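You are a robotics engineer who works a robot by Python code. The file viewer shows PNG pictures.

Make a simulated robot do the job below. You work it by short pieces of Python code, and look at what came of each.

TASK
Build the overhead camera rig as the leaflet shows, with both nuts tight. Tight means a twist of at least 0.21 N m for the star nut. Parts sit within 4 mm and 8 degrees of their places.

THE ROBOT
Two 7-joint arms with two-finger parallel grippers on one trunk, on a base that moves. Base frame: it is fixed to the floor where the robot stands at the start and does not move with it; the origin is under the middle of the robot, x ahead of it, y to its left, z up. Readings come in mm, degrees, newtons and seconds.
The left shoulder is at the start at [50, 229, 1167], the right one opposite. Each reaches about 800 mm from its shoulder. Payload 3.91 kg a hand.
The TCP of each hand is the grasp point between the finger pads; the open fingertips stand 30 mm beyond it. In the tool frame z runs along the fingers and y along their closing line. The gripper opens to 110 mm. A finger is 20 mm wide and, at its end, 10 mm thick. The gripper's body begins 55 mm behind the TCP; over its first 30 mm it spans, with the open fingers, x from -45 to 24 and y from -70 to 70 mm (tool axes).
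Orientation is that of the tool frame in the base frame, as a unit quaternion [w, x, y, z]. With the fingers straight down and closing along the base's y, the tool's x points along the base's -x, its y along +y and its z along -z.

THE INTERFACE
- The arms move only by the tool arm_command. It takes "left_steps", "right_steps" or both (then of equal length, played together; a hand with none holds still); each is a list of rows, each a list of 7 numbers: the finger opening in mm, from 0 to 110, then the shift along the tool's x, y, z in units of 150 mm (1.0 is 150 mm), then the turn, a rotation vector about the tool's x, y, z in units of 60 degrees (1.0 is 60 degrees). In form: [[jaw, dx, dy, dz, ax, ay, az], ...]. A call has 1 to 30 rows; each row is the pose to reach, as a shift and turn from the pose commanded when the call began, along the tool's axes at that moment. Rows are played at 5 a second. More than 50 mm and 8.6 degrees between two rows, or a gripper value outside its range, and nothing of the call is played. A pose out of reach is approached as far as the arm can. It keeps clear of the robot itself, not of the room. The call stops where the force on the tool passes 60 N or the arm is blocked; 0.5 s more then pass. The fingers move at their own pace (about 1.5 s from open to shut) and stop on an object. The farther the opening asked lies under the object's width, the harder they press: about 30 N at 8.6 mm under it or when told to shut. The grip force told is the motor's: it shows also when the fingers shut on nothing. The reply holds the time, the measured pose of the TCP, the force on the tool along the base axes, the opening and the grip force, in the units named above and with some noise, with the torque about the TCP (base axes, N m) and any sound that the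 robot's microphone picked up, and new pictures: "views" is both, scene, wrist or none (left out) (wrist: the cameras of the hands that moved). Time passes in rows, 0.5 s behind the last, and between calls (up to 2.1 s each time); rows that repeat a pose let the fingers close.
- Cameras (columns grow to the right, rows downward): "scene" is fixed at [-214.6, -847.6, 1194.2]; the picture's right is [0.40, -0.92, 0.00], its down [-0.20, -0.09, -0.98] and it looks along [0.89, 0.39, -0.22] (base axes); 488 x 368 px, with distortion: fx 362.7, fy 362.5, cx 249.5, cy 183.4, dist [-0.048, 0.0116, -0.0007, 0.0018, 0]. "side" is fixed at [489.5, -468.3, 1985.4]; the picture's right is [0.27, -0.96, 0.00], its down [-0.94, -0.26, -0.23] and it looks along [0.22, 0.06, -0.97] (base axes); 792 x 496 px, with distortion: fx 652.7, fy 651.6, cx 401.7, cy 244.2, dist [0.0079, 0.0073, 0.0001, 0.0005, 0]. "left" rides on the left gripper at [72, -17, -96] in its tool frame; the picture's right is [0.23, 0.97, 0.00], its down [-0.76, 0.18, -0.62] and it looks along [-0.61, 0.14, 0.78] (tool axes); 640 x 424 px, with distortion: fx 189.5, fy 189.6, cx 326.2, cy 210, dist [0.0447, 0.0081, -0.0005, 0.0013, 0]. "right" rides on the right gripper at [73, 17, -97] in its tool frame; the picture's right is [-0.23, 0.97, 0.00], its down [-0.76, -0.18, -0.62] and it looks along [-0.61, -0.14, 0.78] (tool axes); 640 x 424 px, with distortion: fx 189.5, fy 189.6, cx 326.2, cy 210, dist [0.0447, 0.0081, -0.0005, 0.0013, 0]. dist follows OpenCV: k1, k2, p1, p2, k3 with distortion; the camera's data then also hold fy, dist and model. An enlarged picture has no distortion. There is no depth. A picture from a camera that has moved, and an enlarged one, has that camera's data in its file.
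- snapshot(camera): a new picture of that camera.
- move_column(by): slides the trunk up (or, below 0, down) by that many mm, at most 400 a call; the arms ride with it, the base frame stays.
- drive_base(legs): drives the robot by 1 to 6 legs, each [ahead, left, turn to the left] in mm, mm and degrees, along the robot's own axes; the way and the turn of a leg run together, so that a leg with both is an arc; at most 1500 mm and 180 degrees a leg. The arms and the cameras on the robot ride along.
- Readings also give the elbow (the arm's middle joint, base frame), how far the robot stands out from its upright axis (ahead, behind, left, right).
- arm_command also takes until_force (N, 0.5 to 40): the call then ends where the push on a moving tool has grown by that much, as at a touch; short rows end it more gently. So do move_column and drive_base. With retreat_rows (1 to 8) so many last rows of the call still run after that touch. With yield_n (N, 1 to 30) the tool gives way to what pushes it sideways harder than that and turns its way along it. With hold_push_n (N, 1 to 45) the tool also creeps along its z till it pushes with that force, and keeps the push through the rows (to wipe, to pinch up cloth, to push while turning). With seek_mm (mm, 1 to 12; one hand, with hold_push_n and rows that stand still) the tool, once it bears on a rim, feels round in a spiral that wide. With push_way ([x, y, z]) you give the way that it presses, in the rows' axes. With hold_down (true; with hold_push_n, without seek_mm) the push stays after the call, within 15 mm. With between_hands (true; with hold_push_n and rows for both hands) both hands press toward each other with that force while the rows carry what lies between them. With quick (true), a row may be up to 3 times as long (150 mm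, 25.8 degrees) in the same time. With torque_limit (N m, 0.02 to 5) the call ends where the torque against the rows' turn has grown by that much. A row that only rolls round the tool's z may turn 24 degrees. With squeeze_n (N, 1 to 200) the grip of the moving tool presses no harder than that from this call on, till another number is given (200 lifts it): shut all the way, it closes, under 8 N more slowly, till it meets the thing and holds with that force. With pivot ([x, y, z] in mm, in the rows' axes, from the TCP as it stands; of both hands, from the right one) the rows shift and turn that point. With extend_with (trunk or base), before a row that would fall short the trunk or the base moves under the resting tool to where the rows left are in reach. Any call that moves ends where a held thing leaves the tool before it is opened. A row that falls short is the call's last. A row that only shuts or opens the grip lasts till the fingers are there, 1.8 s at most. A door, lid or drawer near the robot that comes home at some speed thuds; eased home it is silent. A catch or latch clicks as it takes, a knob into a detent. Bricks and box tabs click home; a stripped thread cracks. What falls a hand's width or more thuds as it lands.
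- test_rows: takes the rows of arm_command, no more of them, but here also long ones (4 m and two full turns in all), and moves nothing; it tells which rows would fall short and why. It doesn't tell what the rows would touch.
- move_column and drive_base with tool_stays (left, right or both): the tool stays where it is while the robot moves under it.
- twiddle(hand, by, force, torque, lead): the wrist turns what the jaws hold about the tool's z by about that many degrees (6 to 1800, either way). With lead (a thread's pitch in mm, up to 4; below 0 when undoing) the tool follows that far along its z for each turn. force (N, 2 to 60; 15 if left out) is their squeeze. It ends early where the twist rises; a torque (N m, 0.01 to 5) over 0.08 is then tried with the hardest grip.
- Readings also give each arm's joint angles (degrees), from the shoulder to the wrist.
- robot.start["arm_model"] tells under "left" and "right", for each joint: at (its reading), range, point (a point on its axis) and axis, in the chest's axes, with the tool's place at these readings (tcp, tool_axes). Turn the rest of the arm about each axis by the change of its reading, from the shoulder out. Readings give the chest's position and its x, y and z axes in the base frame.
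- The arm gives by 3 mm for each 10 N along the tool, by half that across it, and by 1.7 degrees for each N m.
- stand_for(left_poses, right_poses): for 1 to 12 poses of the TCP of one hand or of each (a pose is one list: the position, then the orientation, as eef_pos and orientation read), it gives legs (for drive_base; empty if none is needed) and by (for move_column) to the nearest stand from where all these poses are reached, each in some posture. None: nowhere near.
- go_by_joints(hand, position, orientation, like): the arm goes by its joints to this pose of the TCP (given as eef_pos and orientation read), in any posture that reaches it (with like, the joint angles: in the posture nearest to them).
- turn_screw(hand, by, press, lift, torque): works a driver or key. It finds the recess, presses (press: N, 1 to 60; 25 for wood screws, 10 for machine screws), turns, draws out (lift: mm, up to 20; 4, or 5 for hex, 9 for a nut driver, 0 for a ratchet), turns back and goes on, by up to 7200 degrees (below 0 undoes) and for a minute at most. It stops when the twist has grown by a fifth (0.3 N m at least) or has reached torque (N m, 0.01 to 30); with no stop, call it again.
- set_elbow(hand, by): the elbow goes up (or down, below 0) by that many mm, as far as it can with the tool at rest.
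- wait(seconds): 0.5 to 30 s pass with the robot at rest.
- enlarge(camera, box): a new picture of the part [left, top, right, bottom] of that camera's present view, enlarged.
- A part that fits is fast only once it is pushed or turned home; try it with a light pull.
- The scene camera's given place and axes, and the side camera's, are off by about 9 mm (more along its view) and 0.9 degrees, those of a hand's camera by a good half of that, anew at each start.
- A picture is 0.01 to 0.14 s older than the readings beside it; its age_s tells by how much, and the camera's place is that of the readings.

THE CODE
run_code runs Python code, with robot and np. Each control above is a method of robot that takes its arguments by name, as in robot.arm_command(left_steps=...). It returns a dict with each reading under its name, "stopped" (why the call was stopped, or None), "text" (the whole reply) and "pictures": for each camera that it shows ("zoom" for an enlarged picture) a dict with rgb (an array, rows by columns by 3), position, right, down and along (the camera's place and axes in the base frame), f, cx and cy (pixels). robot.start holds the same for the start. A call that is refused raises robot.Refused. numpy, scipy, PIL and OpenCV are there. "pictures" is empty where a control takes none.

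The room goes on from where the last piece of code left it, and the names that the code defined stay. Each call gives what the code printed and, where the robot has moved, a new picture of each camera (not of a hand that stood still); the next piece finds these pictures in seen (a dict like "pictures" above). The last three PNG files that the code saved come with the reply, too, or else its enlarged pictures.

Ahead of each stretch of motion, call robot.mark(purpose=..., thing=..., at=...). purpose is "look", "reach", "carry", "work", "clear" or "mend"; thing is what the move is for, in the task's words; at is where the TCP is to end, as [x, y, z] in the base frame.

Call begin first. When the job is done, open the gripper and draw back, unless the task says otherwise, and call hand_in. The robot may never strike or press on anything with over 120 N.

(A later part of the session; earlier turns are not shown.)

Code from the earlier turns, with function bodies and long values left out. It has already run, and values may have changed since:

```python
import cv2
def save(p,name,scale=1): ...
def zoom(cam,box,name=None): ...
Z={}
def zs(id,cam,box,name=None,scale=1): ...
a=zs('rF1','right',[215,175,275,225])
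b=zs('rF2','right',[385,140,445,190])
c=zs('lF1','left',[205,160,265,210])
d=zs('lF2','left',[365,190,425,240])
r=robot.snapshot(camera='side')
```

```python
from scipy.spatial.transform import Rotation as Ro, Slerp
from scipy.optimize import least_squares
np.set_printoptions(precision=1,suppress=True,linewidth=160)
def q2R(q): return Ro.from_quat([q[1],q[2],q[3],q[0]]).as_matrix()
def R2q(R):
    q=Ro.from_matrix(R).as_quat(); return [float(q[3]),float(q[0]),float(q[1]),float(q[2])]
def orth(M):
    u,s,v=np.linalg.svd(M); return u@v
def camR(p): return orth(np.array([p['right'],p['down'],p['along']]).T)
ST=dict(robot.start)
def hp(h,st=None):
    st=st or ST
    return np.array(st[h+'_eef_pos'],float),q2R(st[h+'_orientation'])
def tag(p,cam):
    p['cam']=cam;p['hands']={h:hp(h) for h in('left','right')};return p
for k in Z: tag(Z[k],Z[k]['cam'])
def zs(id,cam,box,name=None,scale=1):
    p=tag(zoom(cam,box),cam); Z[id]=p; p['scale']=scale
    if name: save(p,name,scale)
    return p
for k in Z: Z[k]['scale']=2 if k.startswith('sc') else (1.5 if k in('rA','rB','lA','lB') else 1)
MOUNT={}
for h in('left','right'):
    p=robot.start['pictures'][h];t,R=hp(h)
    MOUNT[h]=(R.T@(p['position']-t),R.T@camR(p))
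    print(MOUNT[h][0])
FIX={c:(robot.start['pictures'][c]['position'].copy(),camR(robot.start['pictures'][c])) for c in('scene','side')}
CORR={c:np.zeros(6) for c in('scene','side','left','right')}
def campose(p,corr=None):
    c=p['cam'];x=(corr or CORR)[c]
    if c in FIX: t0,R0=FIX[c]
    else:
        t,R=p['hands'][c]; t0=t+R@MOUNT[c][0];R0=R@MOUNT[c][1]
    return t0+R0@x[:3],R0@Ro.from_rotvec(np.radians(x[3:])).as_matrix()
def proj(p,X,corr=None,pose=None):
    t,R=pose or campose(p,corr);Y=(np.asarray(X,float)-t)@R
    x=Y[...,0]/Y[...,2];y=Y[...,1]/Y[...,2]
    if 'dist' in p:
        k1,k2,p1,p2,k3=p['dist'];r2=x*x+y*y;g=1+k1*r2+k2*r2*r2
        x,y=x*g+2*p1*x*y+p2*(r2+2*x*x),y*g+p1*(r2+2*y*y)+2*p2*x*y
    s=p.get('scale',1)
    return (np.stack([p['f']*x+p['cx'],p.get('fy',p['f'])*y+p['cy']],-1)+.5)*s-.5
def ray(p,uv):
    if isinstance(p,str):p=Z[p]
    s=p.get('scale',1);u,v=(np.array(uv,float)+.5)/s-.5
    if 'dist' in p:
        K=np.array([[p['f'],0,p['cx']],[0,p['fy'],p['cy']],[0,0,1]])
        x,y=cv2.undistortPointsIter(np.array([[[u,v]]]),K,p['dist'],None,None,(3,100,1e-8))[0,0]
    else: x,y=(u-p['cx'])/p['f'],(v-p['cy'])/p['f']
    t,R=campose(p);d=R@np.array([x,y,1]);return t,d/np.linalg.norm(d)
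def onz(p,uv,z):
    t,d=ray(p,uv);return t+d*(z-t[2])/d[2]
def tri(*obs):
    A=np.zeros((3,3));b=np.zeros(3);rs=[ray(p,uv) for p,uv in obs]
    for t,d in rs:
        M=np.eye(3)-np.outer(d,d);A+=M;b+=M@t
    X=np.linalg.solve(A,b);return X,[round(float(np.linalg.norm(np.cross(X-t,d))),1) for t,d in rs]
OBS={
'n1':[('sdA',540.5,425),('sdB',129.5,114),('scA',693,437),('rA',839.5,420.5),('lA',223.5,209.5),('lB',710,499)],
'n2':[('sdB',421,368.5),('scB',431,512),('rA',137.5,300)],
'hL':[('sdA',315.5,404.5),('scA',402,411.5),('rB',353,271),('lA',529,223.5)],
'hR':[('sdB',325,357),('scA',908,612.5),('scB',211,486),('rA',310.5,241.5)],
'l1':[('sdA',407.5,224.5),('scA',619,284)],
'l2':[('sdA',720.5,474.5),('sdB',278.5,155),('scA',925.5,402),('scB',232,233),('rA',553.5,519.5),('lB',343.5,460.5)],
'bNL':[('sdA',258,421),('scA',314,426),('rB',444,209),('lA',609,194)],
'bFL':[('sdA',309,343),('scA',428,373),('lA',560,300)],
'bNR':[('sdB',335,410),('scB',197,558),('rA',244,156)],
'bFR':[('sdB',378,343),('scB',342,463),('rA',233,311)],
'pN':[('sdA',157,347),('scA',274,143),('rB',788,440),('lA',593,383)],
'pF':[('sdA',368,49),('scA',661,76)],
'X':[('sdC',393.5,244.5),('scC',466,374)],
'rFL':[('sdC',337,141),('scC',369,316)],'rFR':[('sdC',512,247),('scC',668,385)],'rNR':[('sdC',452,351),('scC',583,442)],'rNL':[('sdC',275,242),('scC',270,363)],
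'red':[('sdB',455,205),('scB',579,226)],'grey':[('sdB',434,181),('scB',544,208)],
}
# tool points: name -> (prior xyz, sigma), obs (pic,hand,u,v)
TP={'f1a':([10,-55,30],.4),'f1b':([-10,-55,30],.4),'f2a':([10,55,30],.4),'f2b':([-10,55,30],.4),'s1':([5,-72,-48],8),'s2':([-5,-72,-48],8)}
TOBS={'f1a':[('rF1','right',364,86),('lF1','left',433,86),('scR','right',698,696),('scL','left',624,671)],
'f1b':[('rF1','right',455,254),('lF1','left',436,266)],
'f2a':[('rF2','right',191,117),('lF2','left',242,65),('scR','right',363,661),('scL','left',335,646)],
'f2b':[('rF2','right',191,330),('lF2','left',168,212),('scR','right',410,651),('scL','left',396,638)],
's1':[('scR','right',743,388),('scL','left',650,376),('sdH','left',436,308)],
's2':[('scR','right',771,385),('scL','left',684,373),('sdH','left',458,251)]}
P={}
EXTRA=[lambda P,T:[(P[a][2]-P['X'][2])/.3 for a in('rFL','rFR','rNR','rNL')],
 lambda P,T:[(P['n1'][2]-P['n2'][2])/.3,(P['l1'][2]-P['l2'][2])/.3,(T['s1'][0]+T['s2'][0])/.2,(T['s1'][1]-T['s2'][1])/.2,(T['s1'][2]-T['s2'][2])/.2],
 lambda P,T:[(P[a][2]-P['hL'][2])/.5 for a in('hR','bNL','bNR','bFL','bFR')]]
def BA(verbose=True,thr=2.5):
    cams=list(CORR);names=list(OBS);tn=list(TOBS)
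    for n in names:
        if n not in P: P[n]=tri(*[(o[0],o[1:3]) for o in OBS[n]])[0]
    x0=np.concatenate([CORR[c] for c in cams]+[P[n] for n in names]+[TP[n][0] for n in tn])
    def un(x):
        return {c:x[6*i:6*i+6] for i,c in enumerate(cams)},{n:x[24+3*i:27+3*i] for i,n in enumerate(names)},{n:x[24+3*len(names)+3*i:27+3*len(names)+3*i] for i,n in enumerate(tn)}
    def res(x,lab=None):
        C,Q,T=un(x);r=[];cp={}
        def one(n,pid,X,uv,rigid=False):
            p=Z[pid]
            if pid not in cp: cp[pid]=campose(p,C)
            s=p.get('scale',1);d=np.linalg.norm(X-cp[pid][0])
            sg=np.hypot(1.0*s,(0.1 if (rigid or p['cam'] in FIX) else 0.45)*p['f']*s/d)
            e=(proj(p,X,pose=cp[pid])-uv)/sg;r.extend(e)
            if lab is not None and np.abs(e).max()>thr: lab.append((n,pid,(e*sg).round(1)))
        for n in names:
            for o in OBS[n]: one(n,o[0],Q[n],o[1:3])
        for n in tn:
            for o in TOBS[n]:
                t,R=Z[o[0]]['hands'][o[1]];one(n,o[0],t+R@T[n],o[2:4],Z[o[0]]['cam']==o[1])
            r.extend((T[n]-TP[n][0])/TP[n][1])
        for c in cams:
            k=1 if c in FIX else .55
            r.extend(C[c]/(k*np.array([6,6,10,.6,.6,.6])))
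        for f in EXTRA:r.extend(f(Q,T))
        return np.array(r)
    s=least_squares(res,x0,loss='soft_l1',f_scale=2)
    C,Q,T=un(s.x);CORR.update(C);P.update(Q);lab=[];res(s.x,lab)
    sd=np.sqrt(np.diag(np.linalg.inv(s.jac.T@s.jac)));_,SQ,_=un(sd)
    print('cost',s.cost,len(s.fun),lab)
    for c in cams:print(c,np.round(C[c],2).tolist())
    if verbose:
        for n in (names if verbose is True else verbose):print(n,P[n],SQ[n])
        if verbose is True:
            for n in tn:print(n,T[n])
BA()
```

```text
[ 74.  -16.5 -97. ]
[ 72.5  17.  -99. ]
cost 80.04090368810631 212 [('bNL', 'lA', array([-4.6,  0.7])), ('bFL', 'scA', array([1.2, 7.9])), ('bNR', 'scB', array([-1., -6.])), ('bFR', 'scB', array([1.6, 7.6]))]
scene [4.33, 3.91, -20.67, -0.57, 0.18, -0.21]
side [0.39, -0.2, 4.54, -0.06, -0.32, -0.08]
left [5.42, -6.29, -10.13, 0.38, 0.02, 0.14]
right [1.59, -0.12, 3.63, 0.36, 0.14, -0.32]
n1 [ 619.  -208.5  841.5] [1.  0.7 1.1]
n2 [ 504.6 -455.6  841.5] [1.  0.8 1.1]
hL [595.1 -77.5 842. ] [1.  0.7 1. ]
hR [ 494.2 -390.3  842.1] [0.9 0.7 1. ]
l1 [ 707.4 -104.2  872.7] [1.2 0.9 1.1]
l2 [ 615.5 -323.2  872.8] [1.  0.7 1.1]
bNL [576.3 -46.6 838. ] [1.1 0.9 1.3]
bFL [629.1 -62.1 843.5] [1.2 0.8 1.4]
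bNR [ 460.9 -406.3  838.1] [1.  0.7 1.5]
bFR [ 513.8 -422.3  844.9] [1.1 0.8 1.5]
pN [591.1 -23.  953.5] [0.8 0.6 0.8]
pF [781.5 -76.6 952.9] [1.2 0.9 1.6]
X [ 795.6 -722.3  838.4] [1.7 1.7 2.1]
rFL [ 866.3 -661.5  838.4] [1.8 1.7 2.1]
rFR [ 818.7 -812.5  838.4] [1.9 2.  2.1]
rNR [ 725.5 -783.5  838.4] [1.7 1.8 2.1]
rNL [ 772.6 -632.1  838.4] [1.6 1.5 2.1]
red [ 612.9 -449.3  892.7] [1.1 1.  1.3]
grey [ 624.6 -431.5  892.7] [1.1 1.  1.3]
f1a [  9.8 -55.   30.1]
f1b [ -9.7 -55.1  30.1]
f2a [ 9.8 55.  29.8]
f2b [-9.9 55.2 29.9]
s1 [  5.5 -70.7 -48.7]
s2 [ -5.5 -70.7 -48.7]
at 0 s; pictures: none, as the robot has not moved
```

```python
EXTRA.pop()
BA()
a=zs('sdS1','side',[480,190,545,240]);b=zs('sdS2','side',[645,290,710,340])
save(a,'a.png');save(b,'b.png')
zs('sdSl','side',[550,185,675,275],'c.png',1.5)
```

```text
cost 18.184587552495145 207 []
scene [3.95, 5.47, -21.01, -0.41, 0.22, -0.36]
side [-0.57, 1.69, 2.79, 0.07, -0.24, -0.08]
left [5.74, -6.88, -10.21, 0.16, -0.08, 0.07]
right [1.76, -0.65, 3.53, 0.14, 0.09, -0.35]
n1 [ 619.8 -208.8  842.2] [1.  0.6 1. ]
n2 [ 505.3 -456.   842.2] [0.9 0.8 1. ]
hL [595.9 -77.8 842.5] [1.  0.7 1.1]
hR [ 494.9 -390.7  842.8] [0.9 0.7 1. ]
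l1 [ 708.2 -104.3  873.6] [1.2 0.9 1.1]
l2 [ 616.2 -323.5  873.6] [0.9 0.7 1.1]
bNL [577.8 -45.8 836. ] [1.  0.7 1.1]
bFL [629.1 -63.1 847.9] [1.1 0.7 1.2]
bNR [ 462.3 -406.4  836.2] [0.9 0.7 1.1]
bFR [ 513.5 -422.9  848.2] [1.  0.8 1.1]
pN [591.6 -23.  953.7] [0.7 0.6 0.8]
pF [782.1 -76.7 954. ] [1.2 0.9 1.5]
X [ 796.2 -722.8  840.5] [1.7 1.7 2. ]
rFL [ 867.  -662.   840.5] [1.8 1.7 2.1]
rFR [ 819.3 -813.   840.5] [1.8 1.9 2.1]
rNR [ 726.  -783.9  840.5] [1.6 1.8 2. ]
rNL [ 773.2 -632.6  840.5] [1.5 1.5 2. ]
red [ 613.4 -449.7  893.7] [1.1 1.  1.3]
grey [ 625.2 -431.8  893.8] [1.1 1.  1.3]
f1a [  9.8 -55.1  30. ]
f1b [ -9.7 -55.2  30.1]
f2a [ 9.8 55.  29.9]
f2b [-9.9 55.2 29.9]
s1 [  5.5 -70.4 -48.7]
s2 [ -5.6 -70.4 -48.8]
at 0 s; pictures: a.png, b.png, c.png
```

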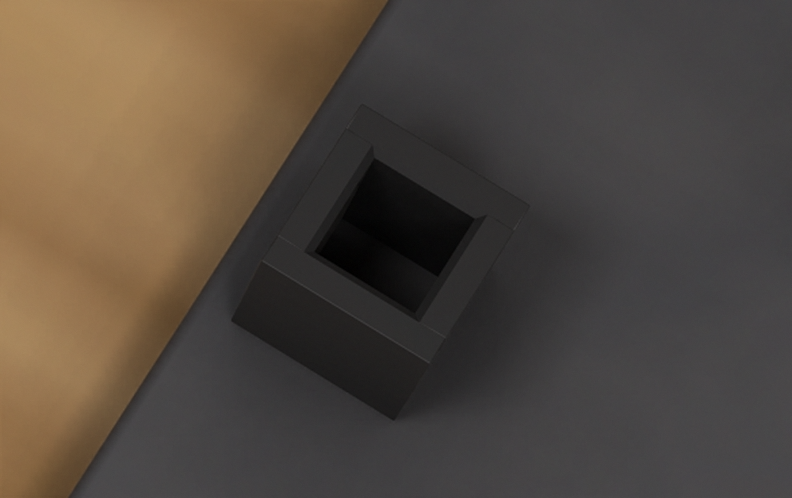

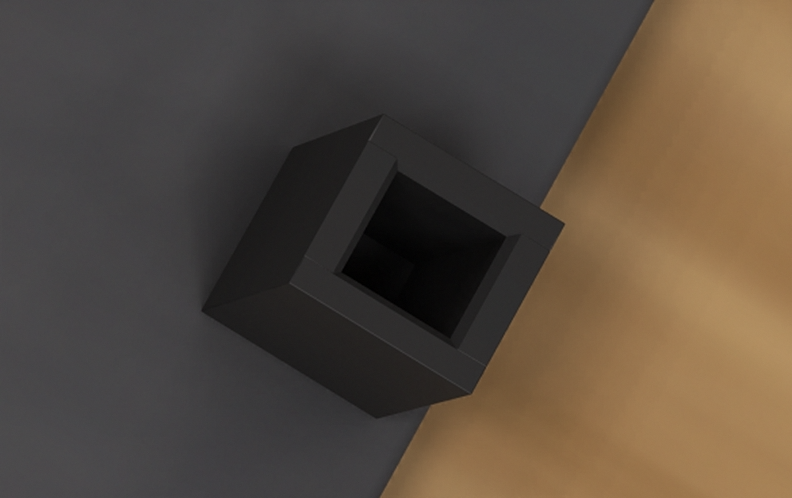

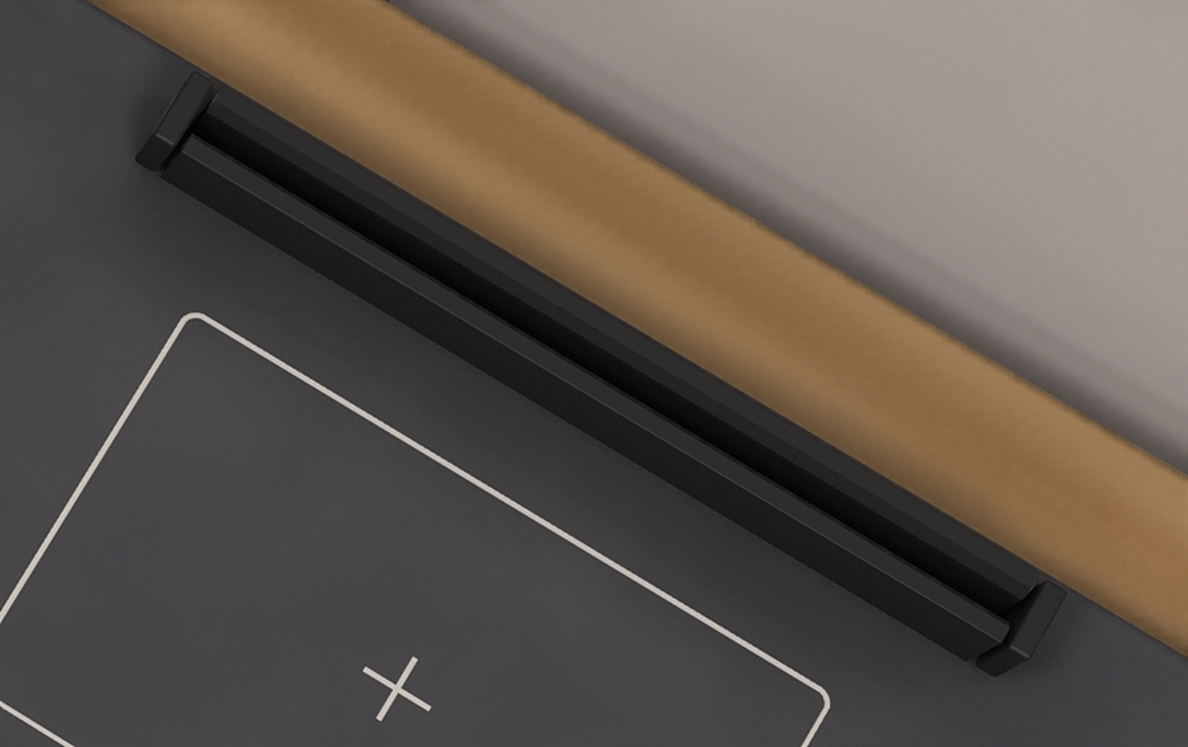

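```python
def gam(p,name,g=.55):
    s=p.get('scale',1);save((255*(p['rgb']/255.)**g).astype(np.uint8),name,s)
gam(zs('scS1','scene',[283,192,338,228],scale=2),'a.png');gam(zs('scS2','scene',[378,212,428,250],scale=2),'b.png')
gam(Z['sdSl'],'c.png')
```

```text
at 0 s; pictures: a.png, b.png, c.png
```

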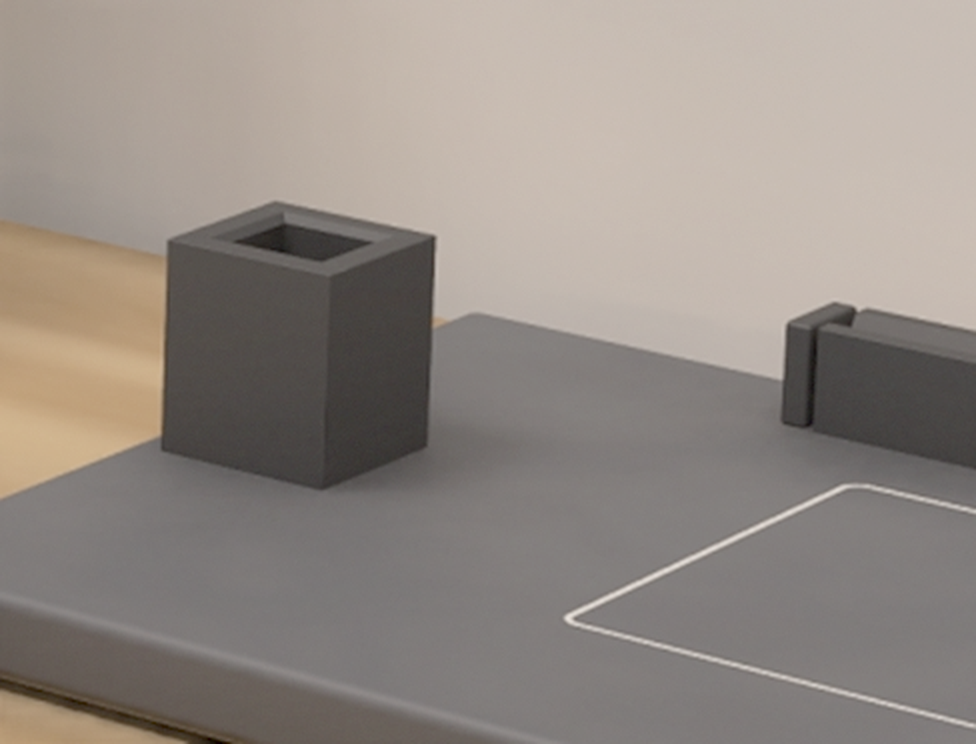

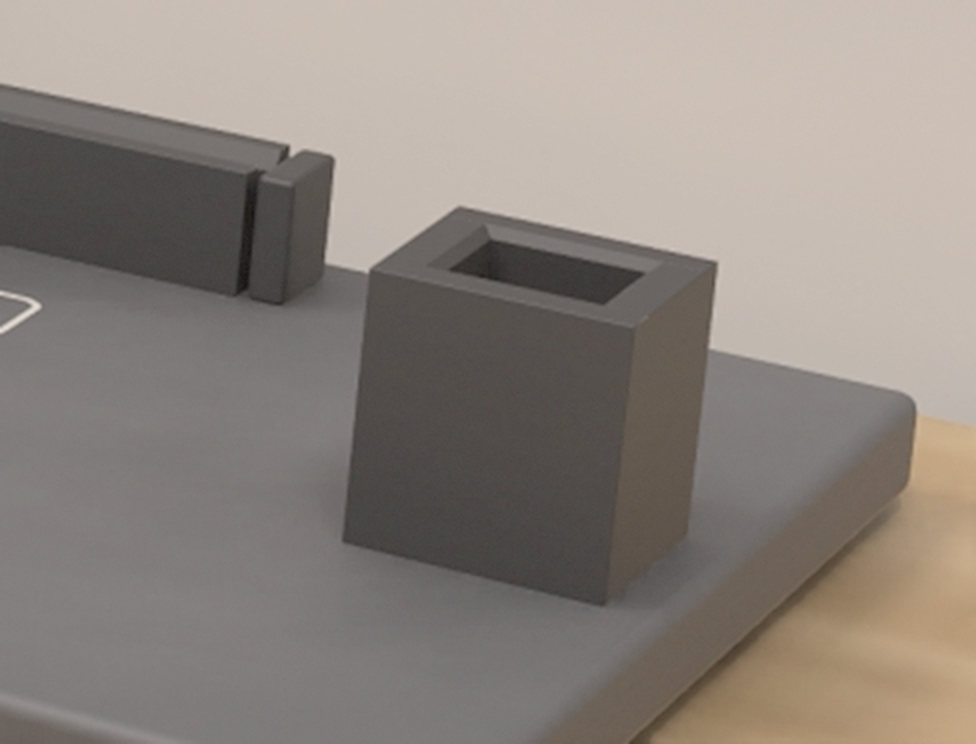

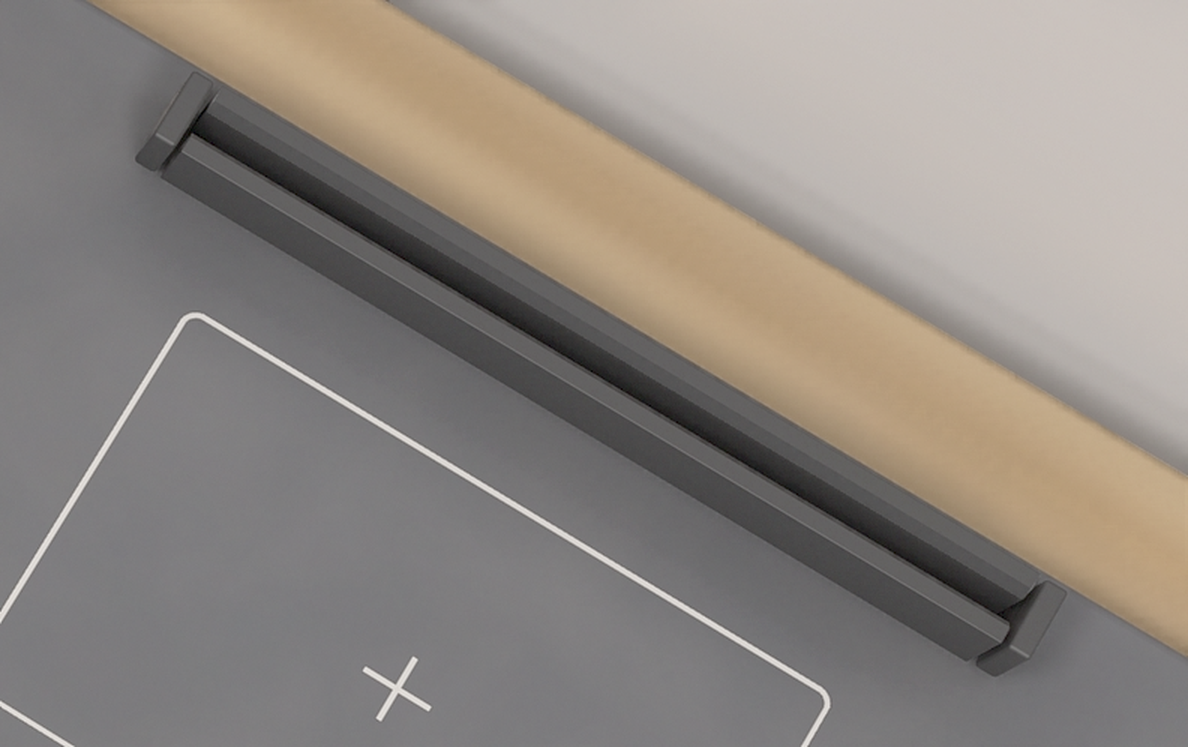

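```python
OBS.update({
's1FL':[('sdS1',361,104),('scS1',276,201)],'s1FR':[('sdS1',530,206),('scS1',436,236)],'s1NR':[('sdS1',430,363),('scS1',331,276)],'s1NL':[('sdS1',263,260),('scS1',168,240)],
's1bNL':[('sdS1',232,320),('scS1',161,449)],'s1bNR':[('sdS1',395,421),('scS1',323,489)],
's2FL':[('sdS2',383,114),('scS2',461,207)],'s2FR':[('sdS2',565,224),('scS2',718,261)],'s2NR':[('sdS2',471,394),('scS2',633,326)],'s2NL':[('sdS2',290,283),('scS2',370,269)],
's2bNL':[('sdS2',201,311),('scS2',343,541)],'s2bNR':[('sdS2',377,419),('scS2',606,605)],
'e1NL':[('sdSl',155,135),('scS1',788,323)],'e1FR':[('sdSl',213,82),('scS1',858,306)],
'e2NL':[('sdSl',1009,648),('scS2',260,178)],'e2FR':[('sdSl',1068,592),('scS2',336,156)]})
EXTRA.append(lambda P,T:[(P[a][2]-P['s1FL'][2])/.2 for a in('s1FR','s1NR','s1NL','s2FL','s2FR','s2NR','s2NL')]+[(P[a][2]-P['X'][2]+.3)/.3 for a in('s1bNL','s1bNR','s2bNL','s2bNR')]+[(P[s+'b'+c][i]-P[s+c][i])/.15 for s in('s1','s2') for c in('NL','NR') for i in(0,1)])
BA()
zs('sdP1','side',[258,182,328,242],'a.png');zs('sdP2','side',[365,242,465,342],'b.png',1.5)
a=zs('scP1','scene',[155,192,200,226]);b=zs('scP2','scene',[200,203,245,237])
save(np.hstack([a['rgb'],b['rgb']]),'c.png',1.5);a['scale']=b['scale']=1.5
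```

```text
cost 24.324370076644314 290 []
scene [4.14, 6.04, -21.33, -0.39, 0.22, -0.31]
side [1.21, 4.28, 2.82, 0.22, -0.33, -0.04]
left [5.59, -7.12, -10.13, 0.06, -0.04, 0.09]
right [1.71, -0.62, 3.64, 0.15, 0.11, -0.32]
n1 [ 620.3 -208.6  841.9] [0.8 0.6 0.9]
n2 [ 505.6 -455.9  841.8] [0.8 0.7 0.9]
hL [596.4 -77.5 842.4] [0.8 0.6 1. ]
hR [ 495.2 -390.5  842.3] [0.8 0.7 0.9]
l1 [ 708.9 -104.   873.2] [1.  0.8 1. ]
l2 [ 616.6 -323.3  873.3] [0.8 0.7 1. ]
bNL [578.3 -45.5 835.8] [0.8 0.7 1. ]
bFL [629.6 -62.8 847.8] [0.9 0.7 1.1]
bNR [ 462.6 -406.3  835.8] [0.8 0.7 1. ]
bFR [ 513.9 -422.8  847.8] [0.9 0.7 1. ]
pN [591.9 -22.9 953.8] [0.6 0.6 0.8]
pF [782.6 -76.5 953.9] [1.  0.9 1.4]
X [ 796.6 -722.9  839.7] [1.4 1.6 1.6]
rFL [ 867.5 -662.1  839.7] [1.5 1.5 1.7]
rFR [ 819.6 -813.1  839.7] [1.5 1.8 1.7]
rNR [ 726.3 -784.   839.7] [1.4 1.6 1.7]
rNL [ 773.6 -632.6  839.6] [1.3 1.4 1.7]
red [ 613.7 -449.7  893.3] [1.  0.9 1.2]
grey [ 625.5 -431.8  893.4] [1.  0.9 1.2]
s1FL [ 868.  -554.6  878.7] [1.2 1.2 1.6]
s1FR [ 857.6 -587.6  878.7] [1.2 1.2 1.6]
s1NR [ 824.9 -577.2  878.7] [1.1 1.2 1.6]
s1NL [ 835.4 -544.5  878.6] [1.1 1.1 1.6]
s1bNL [ 835.4 -544.4  839.3] [1.1 1.1 1.6]
s1bNR [ 824.9 -577.3  839.3] [1.1 1.2 1.6]
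s2FL [ 768.8 -868.5  878.7] [1.3 1.7 1.6]
s2FR [ 758.4 -901.3  878.8] [1.3 1.8 1.6]
s2NR [ 725.6 -890.8  878.8] [1.2 1.7 1.6]
s2NL [ 736.  -858.1  878.7] [1.2 1.7 1.6]
s2bNL [ 735.9 -858.   839.3] [1.2 1.7 1.6]
s2bNR [ 725.5 -890.9  839.4] [1.3 1.7 1.7]
e1NL [ 897.7 -643.4  858.3] [1.3 1.4 1.9]
e1FR [ 912.7 -653.   858.7] [1.4 1.4 1.9]
e2NL [ 834.7 -841.3  858.6] [1.4 1.7 1.8]
e2FR [ 850.  -851.2  858.7] [1.4 1.8 1.9]
f1a [  9.7 -55.   30.1]
f1b [ -9.8 -55.1  30.1]
f2a [ 9.8 55.  29.8]
f2b [-10.   55.2  29.9]
s1 [  5.6 -70.7 -48.7]
s2 [ -5.5 -70.7 -48.7]
at 0 s; pictures: a.png, b.png, c.png
```

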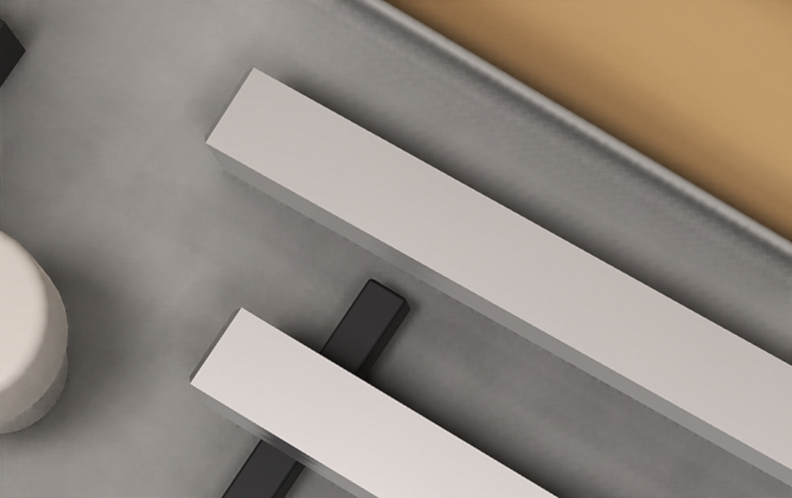

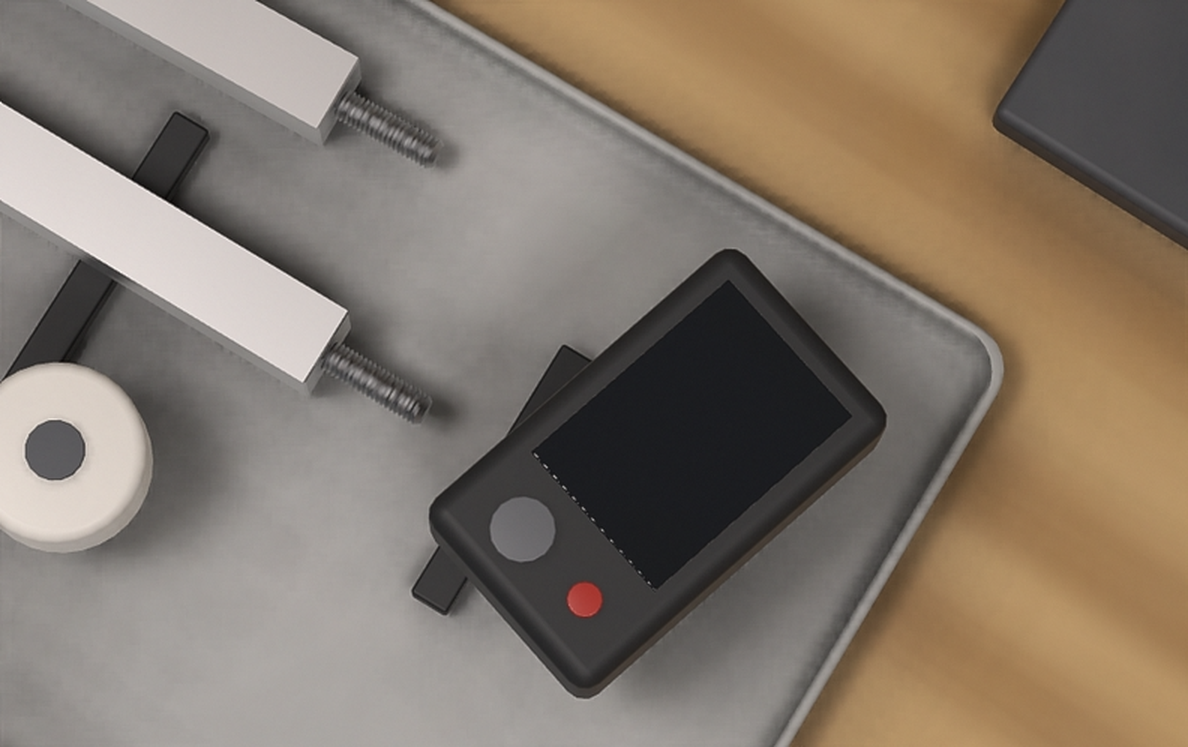

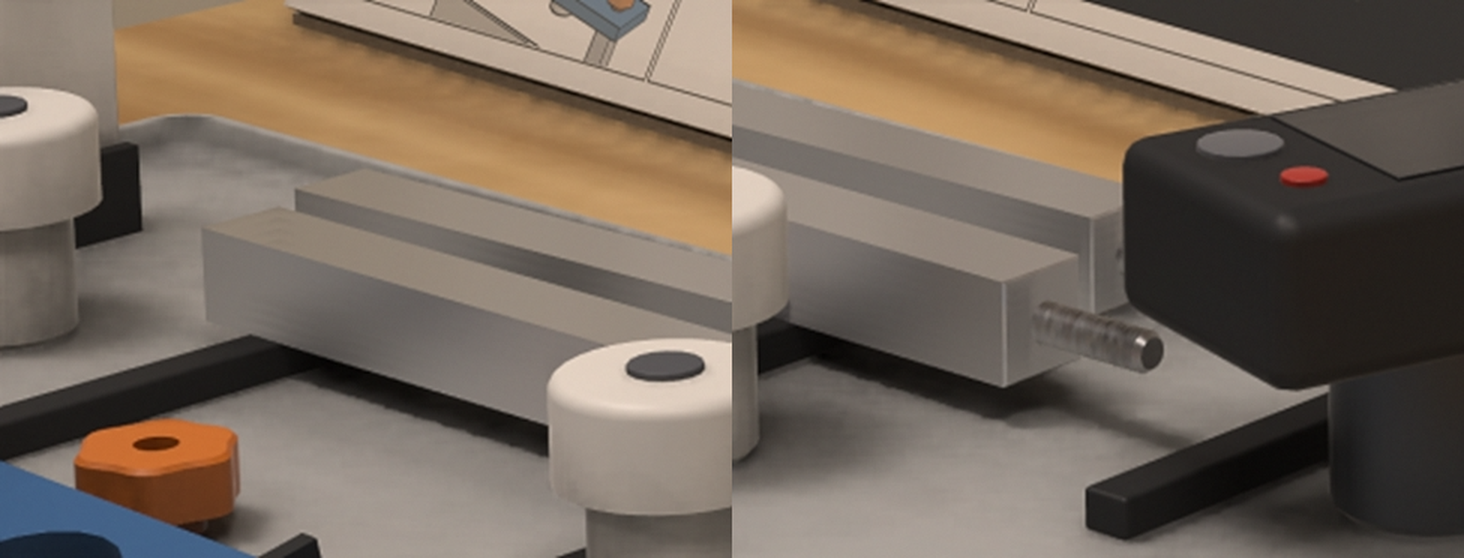

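```python
OBS.update({
'aNL':[('sdP1',190,381),('scP1',202,229)],'aFL':[('sdP1',240,308),('scP1',279,207)],
'aNR':[('sdP2',305,383),('scP2',1003-732,282)],'aFR':[('sdP2',348,312),('scP2',1078-732,255)],'aNRb':[('sdP2',308,395),('scP2',1003-732,387)],
'aT':[('sdP2',426,410),('scP2',1151-732,353)],
'cNL':[('sdP1',205,142),('scP1',295,190)],'cFL':[('sdP1',253,68),('scP1',364,169)],
'cNR':[('sdP2',318,128),('scP2',1091-732,218)],'cNRb':[('sdP2',322,146),('scP2',1093-732,316)],
'scrNR':[('sdP2',655,588),('scP2',1397-732,179)],'scrNL':[('sdP2',533,453),('scP2',1272-732,118)]})
OBS['red']+= [('sdP2',584.5,599.5),('scP2',1304-732,175)]
OBS['grey']+= [('sdP2',522.5,529),('scP2',1240-732,142)]
BA(['aNL','aFL','aNR','aFR','aNRb','aT','cNL','cFL','cNR','cNRb','scrNR','scrNL','red','grey'])
print('cFR',onz('sdP2',(359,57),P['cNR'][2]))
for c in('scene','side','left','right'): Z[c+'0']=tag(dict(robot.start['pictures'][c]),c)
print('table NL',tri(('side0',(91,257)),('scene0',(69,214))))
print('table FR',tri(('side0',(793,305)),('scene0',(492,247))))
for uv in[(430,496),(690,496),(792,305),(480,115),(235,72)]: print('tab',onz('side0',uv,825))
for uv in[(372,368),(423,368)]: print('tab sc',onz('scene0',uv,825))
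print('leaflet top R',tri(('side0',(470,85)),('scene0',(276,133))),'bot R',tri(('side0',(414,210)),('scene0',(248,210))),'bot L',tri(('side0',(236,92)),('scene0',(173,191))))
# shelf front edge: side pts (397,0)-(792,222) ; scene front-top edge (171,30)-(330,0)
t1,a=ray('side0',(400,0));_,b=ray('side0',(792,222));n1=np.cross(a,b)
for uv in[(171,29),(300,4),(171,35),(330,12)]:
    t,d=ray('scene0',uv);print('shelf',t+d*((t1-t)@n1)/(d@n1))
save(robot.start['pictures']['scene'],'a.png',2)
```

```text
cost 26.403494990931364 346 []
scene [4.32, 5.98, -21.57, -0.4, 0.21, -0.29]
side [0.77, 4.71, 3.03, 0.23, -0.3, -0.02]
left [5.61, -7.11, -10.14, 0.07, -0.04, 0.1]
right [1.75, -0.59, 3.64, 0.16, 0.09, -0.32]
aNL [ 712.2 -152.7  851.7] [0.8 0.6 1. ]
aFL [ 730.6 -158.3  852.2] [0.9 0.6 1.1]
aNR [ 649.8 -372.4  852.4] [0.8 0.7 1. ]
aFR [ 668.8 -377.5  852.5] [0.8 0.8 1.1]
aNRb [ 650.1 -372.   832.4] [0.8 0.8 1. ]
aT [ 652.7 -400.7  842.2] [0.8 0.8 1.1]
cNL [ 766.5 -136.7  843.8] [0.9 0.7 1.1]
cFL [ 785.4 -141.5  844.2] [1.  0.7 1.2]
cNR [ 711.1 -357.7  844.3] [0.9 0.8 1.2]
cNRb [ 710.9 -358.   824.8] [0.9 0.8 1.2]
scrNR [ 620.4 -464.1  892.5] [0.7 0.8 1. ]
scrNL [ 642.5 -429.8  892.5] [0.7 0.8 1. ]
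red [ 613.7 -449.8  893.2] [0.7 0.8 0.9]
grey [ 625.2 -432.2  893.4] [0.7 0.8 0.9]
cFR [ 730.4 -362.4  844.3]
table NL (array([578.6, 152. , 820. ]), [2.2, 2.2])
table FR (array([  833.1, -1094.2,   819.4]), [4.2, 4.2])
tab [ 349.6 -550.7  825. ]
tab [ 466.2 -965.3  825. ]
tab [  830.5 -1084.8   825. ]
tab [1038.3 -465.9  825. ]
tab [999.5  15.8 825. ]
tab sc [ 236.1 -847.4  825. ]
tab sc [ 264.3 -914.6  825. ]
leaflet top R (array([ 958.1, -440.7, 1083.8]), [0.1, 0.1]) bot R (array([ 818.4, -396.5,  839.3]), [1.5, 1.5]) bot L (array([957.3,  -1.8, 830.6]), [0.4, 0.4])
shelf [ 937.   -34.4 1448.5]
shelf [ 771.8 -566.3 1446.5]
shelf [ 950.9  -23.7 1430.5]
shelf [ 762.7 -649.4 1417.9]
at 0 s; pictures: a.png
```

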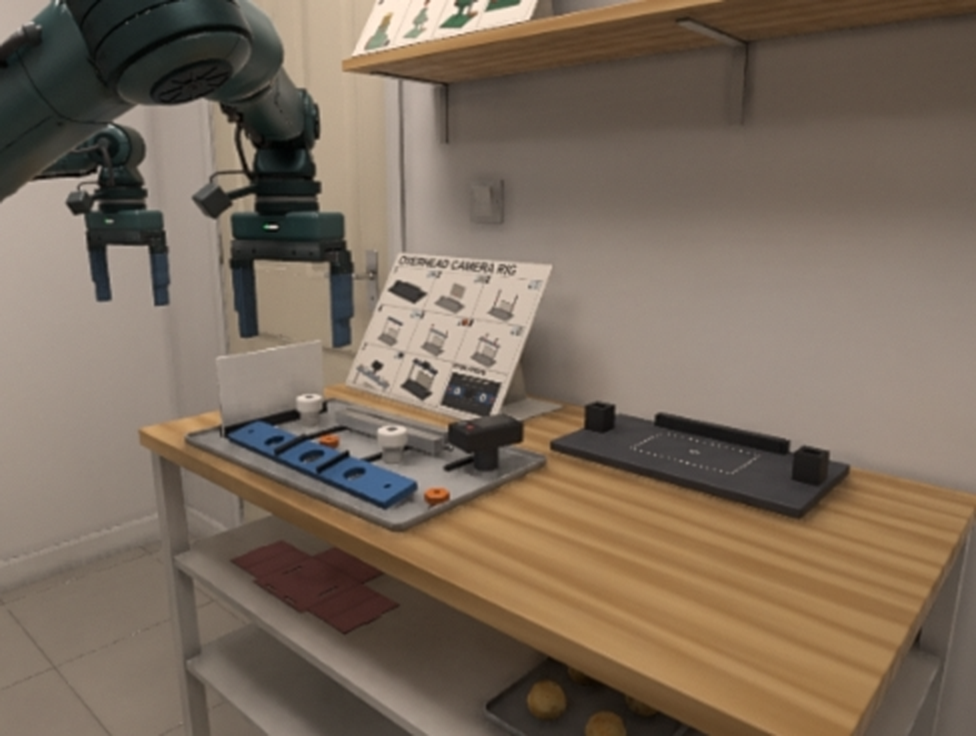

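```python
S1=np.mean([P['s1'+c] for c in('FL','FR','NL','NR')],0);S2=np.mean([P['s2'+c] for c in('FL','FR','NL','NR')],0)
V=(S1-S2);V[2]=0;print(np.linalg.norm(V));V/=np.linalg.norm(V);U=np.array([V[1],-V[0],0]);W=np.array([0,0,1.])
print(S1,S2,np.degrees(np.arctan2(U[1],U[0])))
def uv(X):return np.array([X@U,X@V,X[2]])
for n in P: 
    if n[0] not in 's':print(n,uv(P[n]),end='; ')
print()
for X in[(200,0,0),(300,0,0),(300,-250,0),(300,250,0),(300,0,250),(300,-250,250),(300,250,250)]:
    print(X,[(c,proj(Z[c+'0'],X)) for c in('right','left','side')])
def Rdown(yaw): return Ro.from_euler('z',yaw,degrees=True).as_matrix()@np.diag([-1,1,-1.])
def pose(X,R): return [float(a) for a in X]+R2q(R)
Rb=Rdown(-17.5)
print(robot.stand_for(right_poses=[pose([S1[0],S1[1],1110],Rb),pose([S2[0],S2[1],1110],Rb)]))
print(robot.stand_for(right_poses=[pose([S1[0],S1[1],1110],Rb),pose([S2[0],S2[1],1110],Rb),pose([620,-208,860],Rb),pose([708,-104,880],Rb)]))
print(robot.stand_for(left_poses=[pose([S1[0],S1[1],1110],Rb),pose([S2[0],S2[1],1110],Rb)]))
zs('t','side',[0,380,400,496],'a.png',1.5)
```

```text
329.059037575136
[ 846.4 -566.1  878.5] [ 746.9 -879.8  878.6] -17.59346801644023
n1 [654.4 -11.4 841.8]; n2 [ 619.7 -281.8  841.7]; hL [592.  106.3 842.3]; hR [ 590.  -222.6  842.2]; l1 [707.2 115.  873.2]; l2 [ 685.5 -121.9  873.2]; bNL [565.1 131.4 835.7]; bFL [619.2 130.4 847.7]; bNR [ 563.8 -247.5  835.7]; bFR [ 617.6 -247.8  847.7]; pN [571.2 157.1 953.7]; pF [769.2 163.4 953.8]; X [ 977.7 -448.5  839.5]; rFL [1027.  -369.2  839.5]; rFR [1026.9 -527.6  839.6]; rNR [ 929.1 -528.   839.5]; rNL [ 928.5 -369.4  839.5]; red [ 721.  -243.3  893.2]; grey [ 726.6 -223.   893.4]; e1NL [1050.1 -342.1  858.2]; e1FR [1067.3 -346.7  858.5]; e2NL [1049.8 -549.9  858.4]; e2FR [1067.4 -554.7  858.6];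 aNL [725.   69.7 851.7]; aFL [744.3  70.  852.2]; aNR [ 732.  -158.6  852.4]; aFR [ 751.6 -157.7  852.5]; aNRb [ 732.1 -158.1  832.4]; aT [ 743.3 -184.7  842.2]; cNL [771.9 101.4 843.8]; cFL [791.4 102.5 844.2]; cNR [ 785.9 -126.1  844.3]; cNRb [ 785.8 -126.4  824.8]; 
(200, 0, 0) [('right', array([407.1,  -2. ])), ('left', array([331.6, -22. ])), ('side', array([222.4, 454.7]))]
(300, 0, 0) [('right', array([405.2,  33.4])), ('left', array([325.7,  17. ])), ('side', array([233.7, 420.2]))]
(300, -250, 0) [('right', array([348.8,  52.2])), ('left', array([265.3,  -5.6])), ('side', array([315.1, 444. ]))]
(300, 250, 0) [('right', array([470.2,   9.8])), ('left', array([380.2,  35.4])), ('side', array([153.7, 396.9]))]
(300, 0, 250) [('right', array([428.6,  26.3])), ('left', array([325.7,   5.3])), ('side', array([208.8, 423. ]))]
(300, -250, 250) [('right', array([354.8,  51.3])), ('left', array([245. , -26.7])), ('side', array([301.9, 450.3]))]
(300, 250, 250) [('right', array([519.2,  -8. ])), ('left', array([396. ,  29.6])), ('side', array([117.4, 396.3]))]
{'stopped': None, 'text': 'legs: [[75.0, -450.0, 0.0], [0.0, 0.0, 60.0]]\nby: 100.0', 'legs': [[75.0, -450.0, 0.0], [0.0, 0.0, 60.0]], 'by': 100.0, 'pictures': {}}
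{'stopped': None, 'text': 'legs: None\nby: None', 'legs': None, 'by': None, 'pictures': {}}
{'stopped': None, 'text': 'legs: None\nby: None', 'legs': None, 'by': None, 'pictures': {}}
at 0 s; pictures: scene, side, a.png
```

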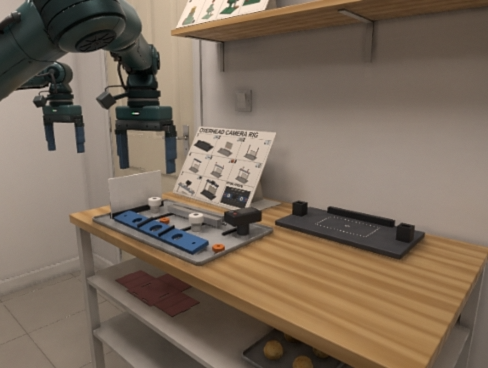

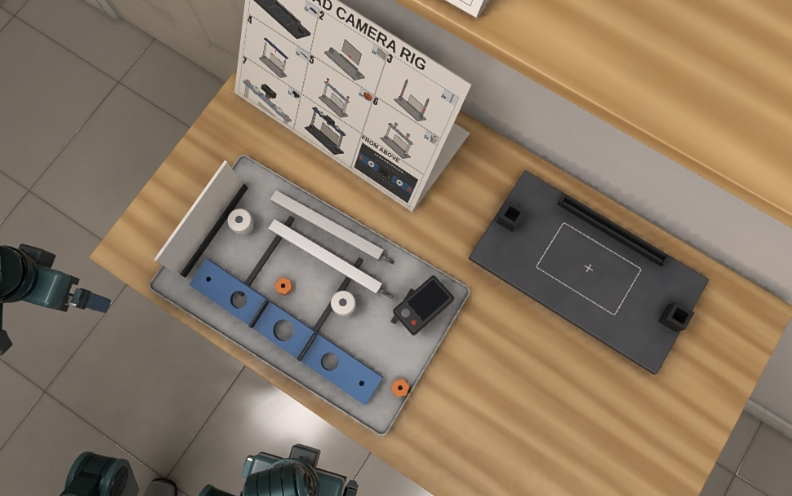

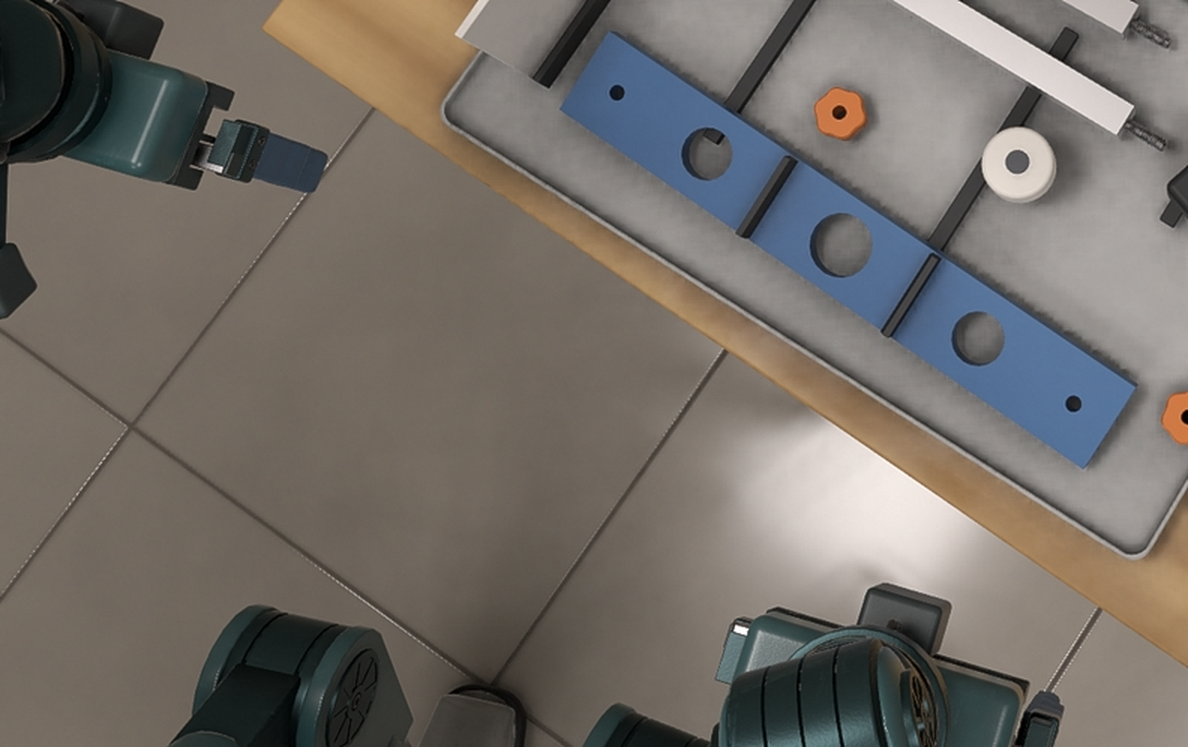

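```python
for z in(0,100,200,300):
    print(z,[onz('t',q,z) for q in[(255,605),(375,630),(480,688),(620,705)]])
zs('t2','side',[40,420,260,496],'a.png',1.5)
zs('t3','right',[330,0,640,100],'b.png',1.5)
zs('t4','left',[440,0,640,150],'c.png',1.5)
for X in [(750,-200),(850,-200),(950,-250),(1050,-300)]:
    print(X,robot.stand_for(right_poses=[pose([X[0],X[1],1000],Rb)])['text'],robot.stand_for(left_poses=[pose([X[0],X[1],1000],Rb)])['text'])
```

```text
0 [array([103.9, 384. ,   0. ]), array([113.6, 262.5,   0. ]), array([ 90.9, 145.3,   0. ]), array([112.5,   9.7,   0. ])]
100 [array([123.2, 340.9, 100. ]), array([132.4, 225.6, 100. ]), array([110.8, 114.2, 100. ]), array([131.4, -14.5, 100. ])]
200 [array([142.5, 297.8, 200. ]), array([151.2, 188.6, 200. ]), array([130.7,  83.2, 200. ]), array([150.2, -38.7, 200. ])]
300 [array([161.8, 254.7, 300. ]), array([170. , 151.6, 300. ]), array([150.7,  52.1, 300. ]), array([169.1, -63. , 300. ])]
(750, -200) legs: [[225.0, 75.0, 0.0]]
by: 0.0 legs: [[150.0, -150.0, 0.0], [0.0, 0.0, -30.0]]
by: 0.0
(850, -200) legs: [[225.0, 75.0, 0.0], [0.0, 0.0, 30.0]]
by: 0.0 legs: [[150.0, -150.0, 0.0], [0.0, 0.0, -60.0]]
by: 0.0
(950, -250) legs: [[750.0, 450.0, 0.0]]
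by: 0.0 legs: [[225.0, 75.0, 0.0], [0.0, 0.0, -90.0]]
by: 0.0
(1050, -300) legs: [[900.0, 375.0, 0.0]]
by: 0.0 legs: None
by: None
at 0 s; pictures: scene, side, a.png, b.png, c.png
```

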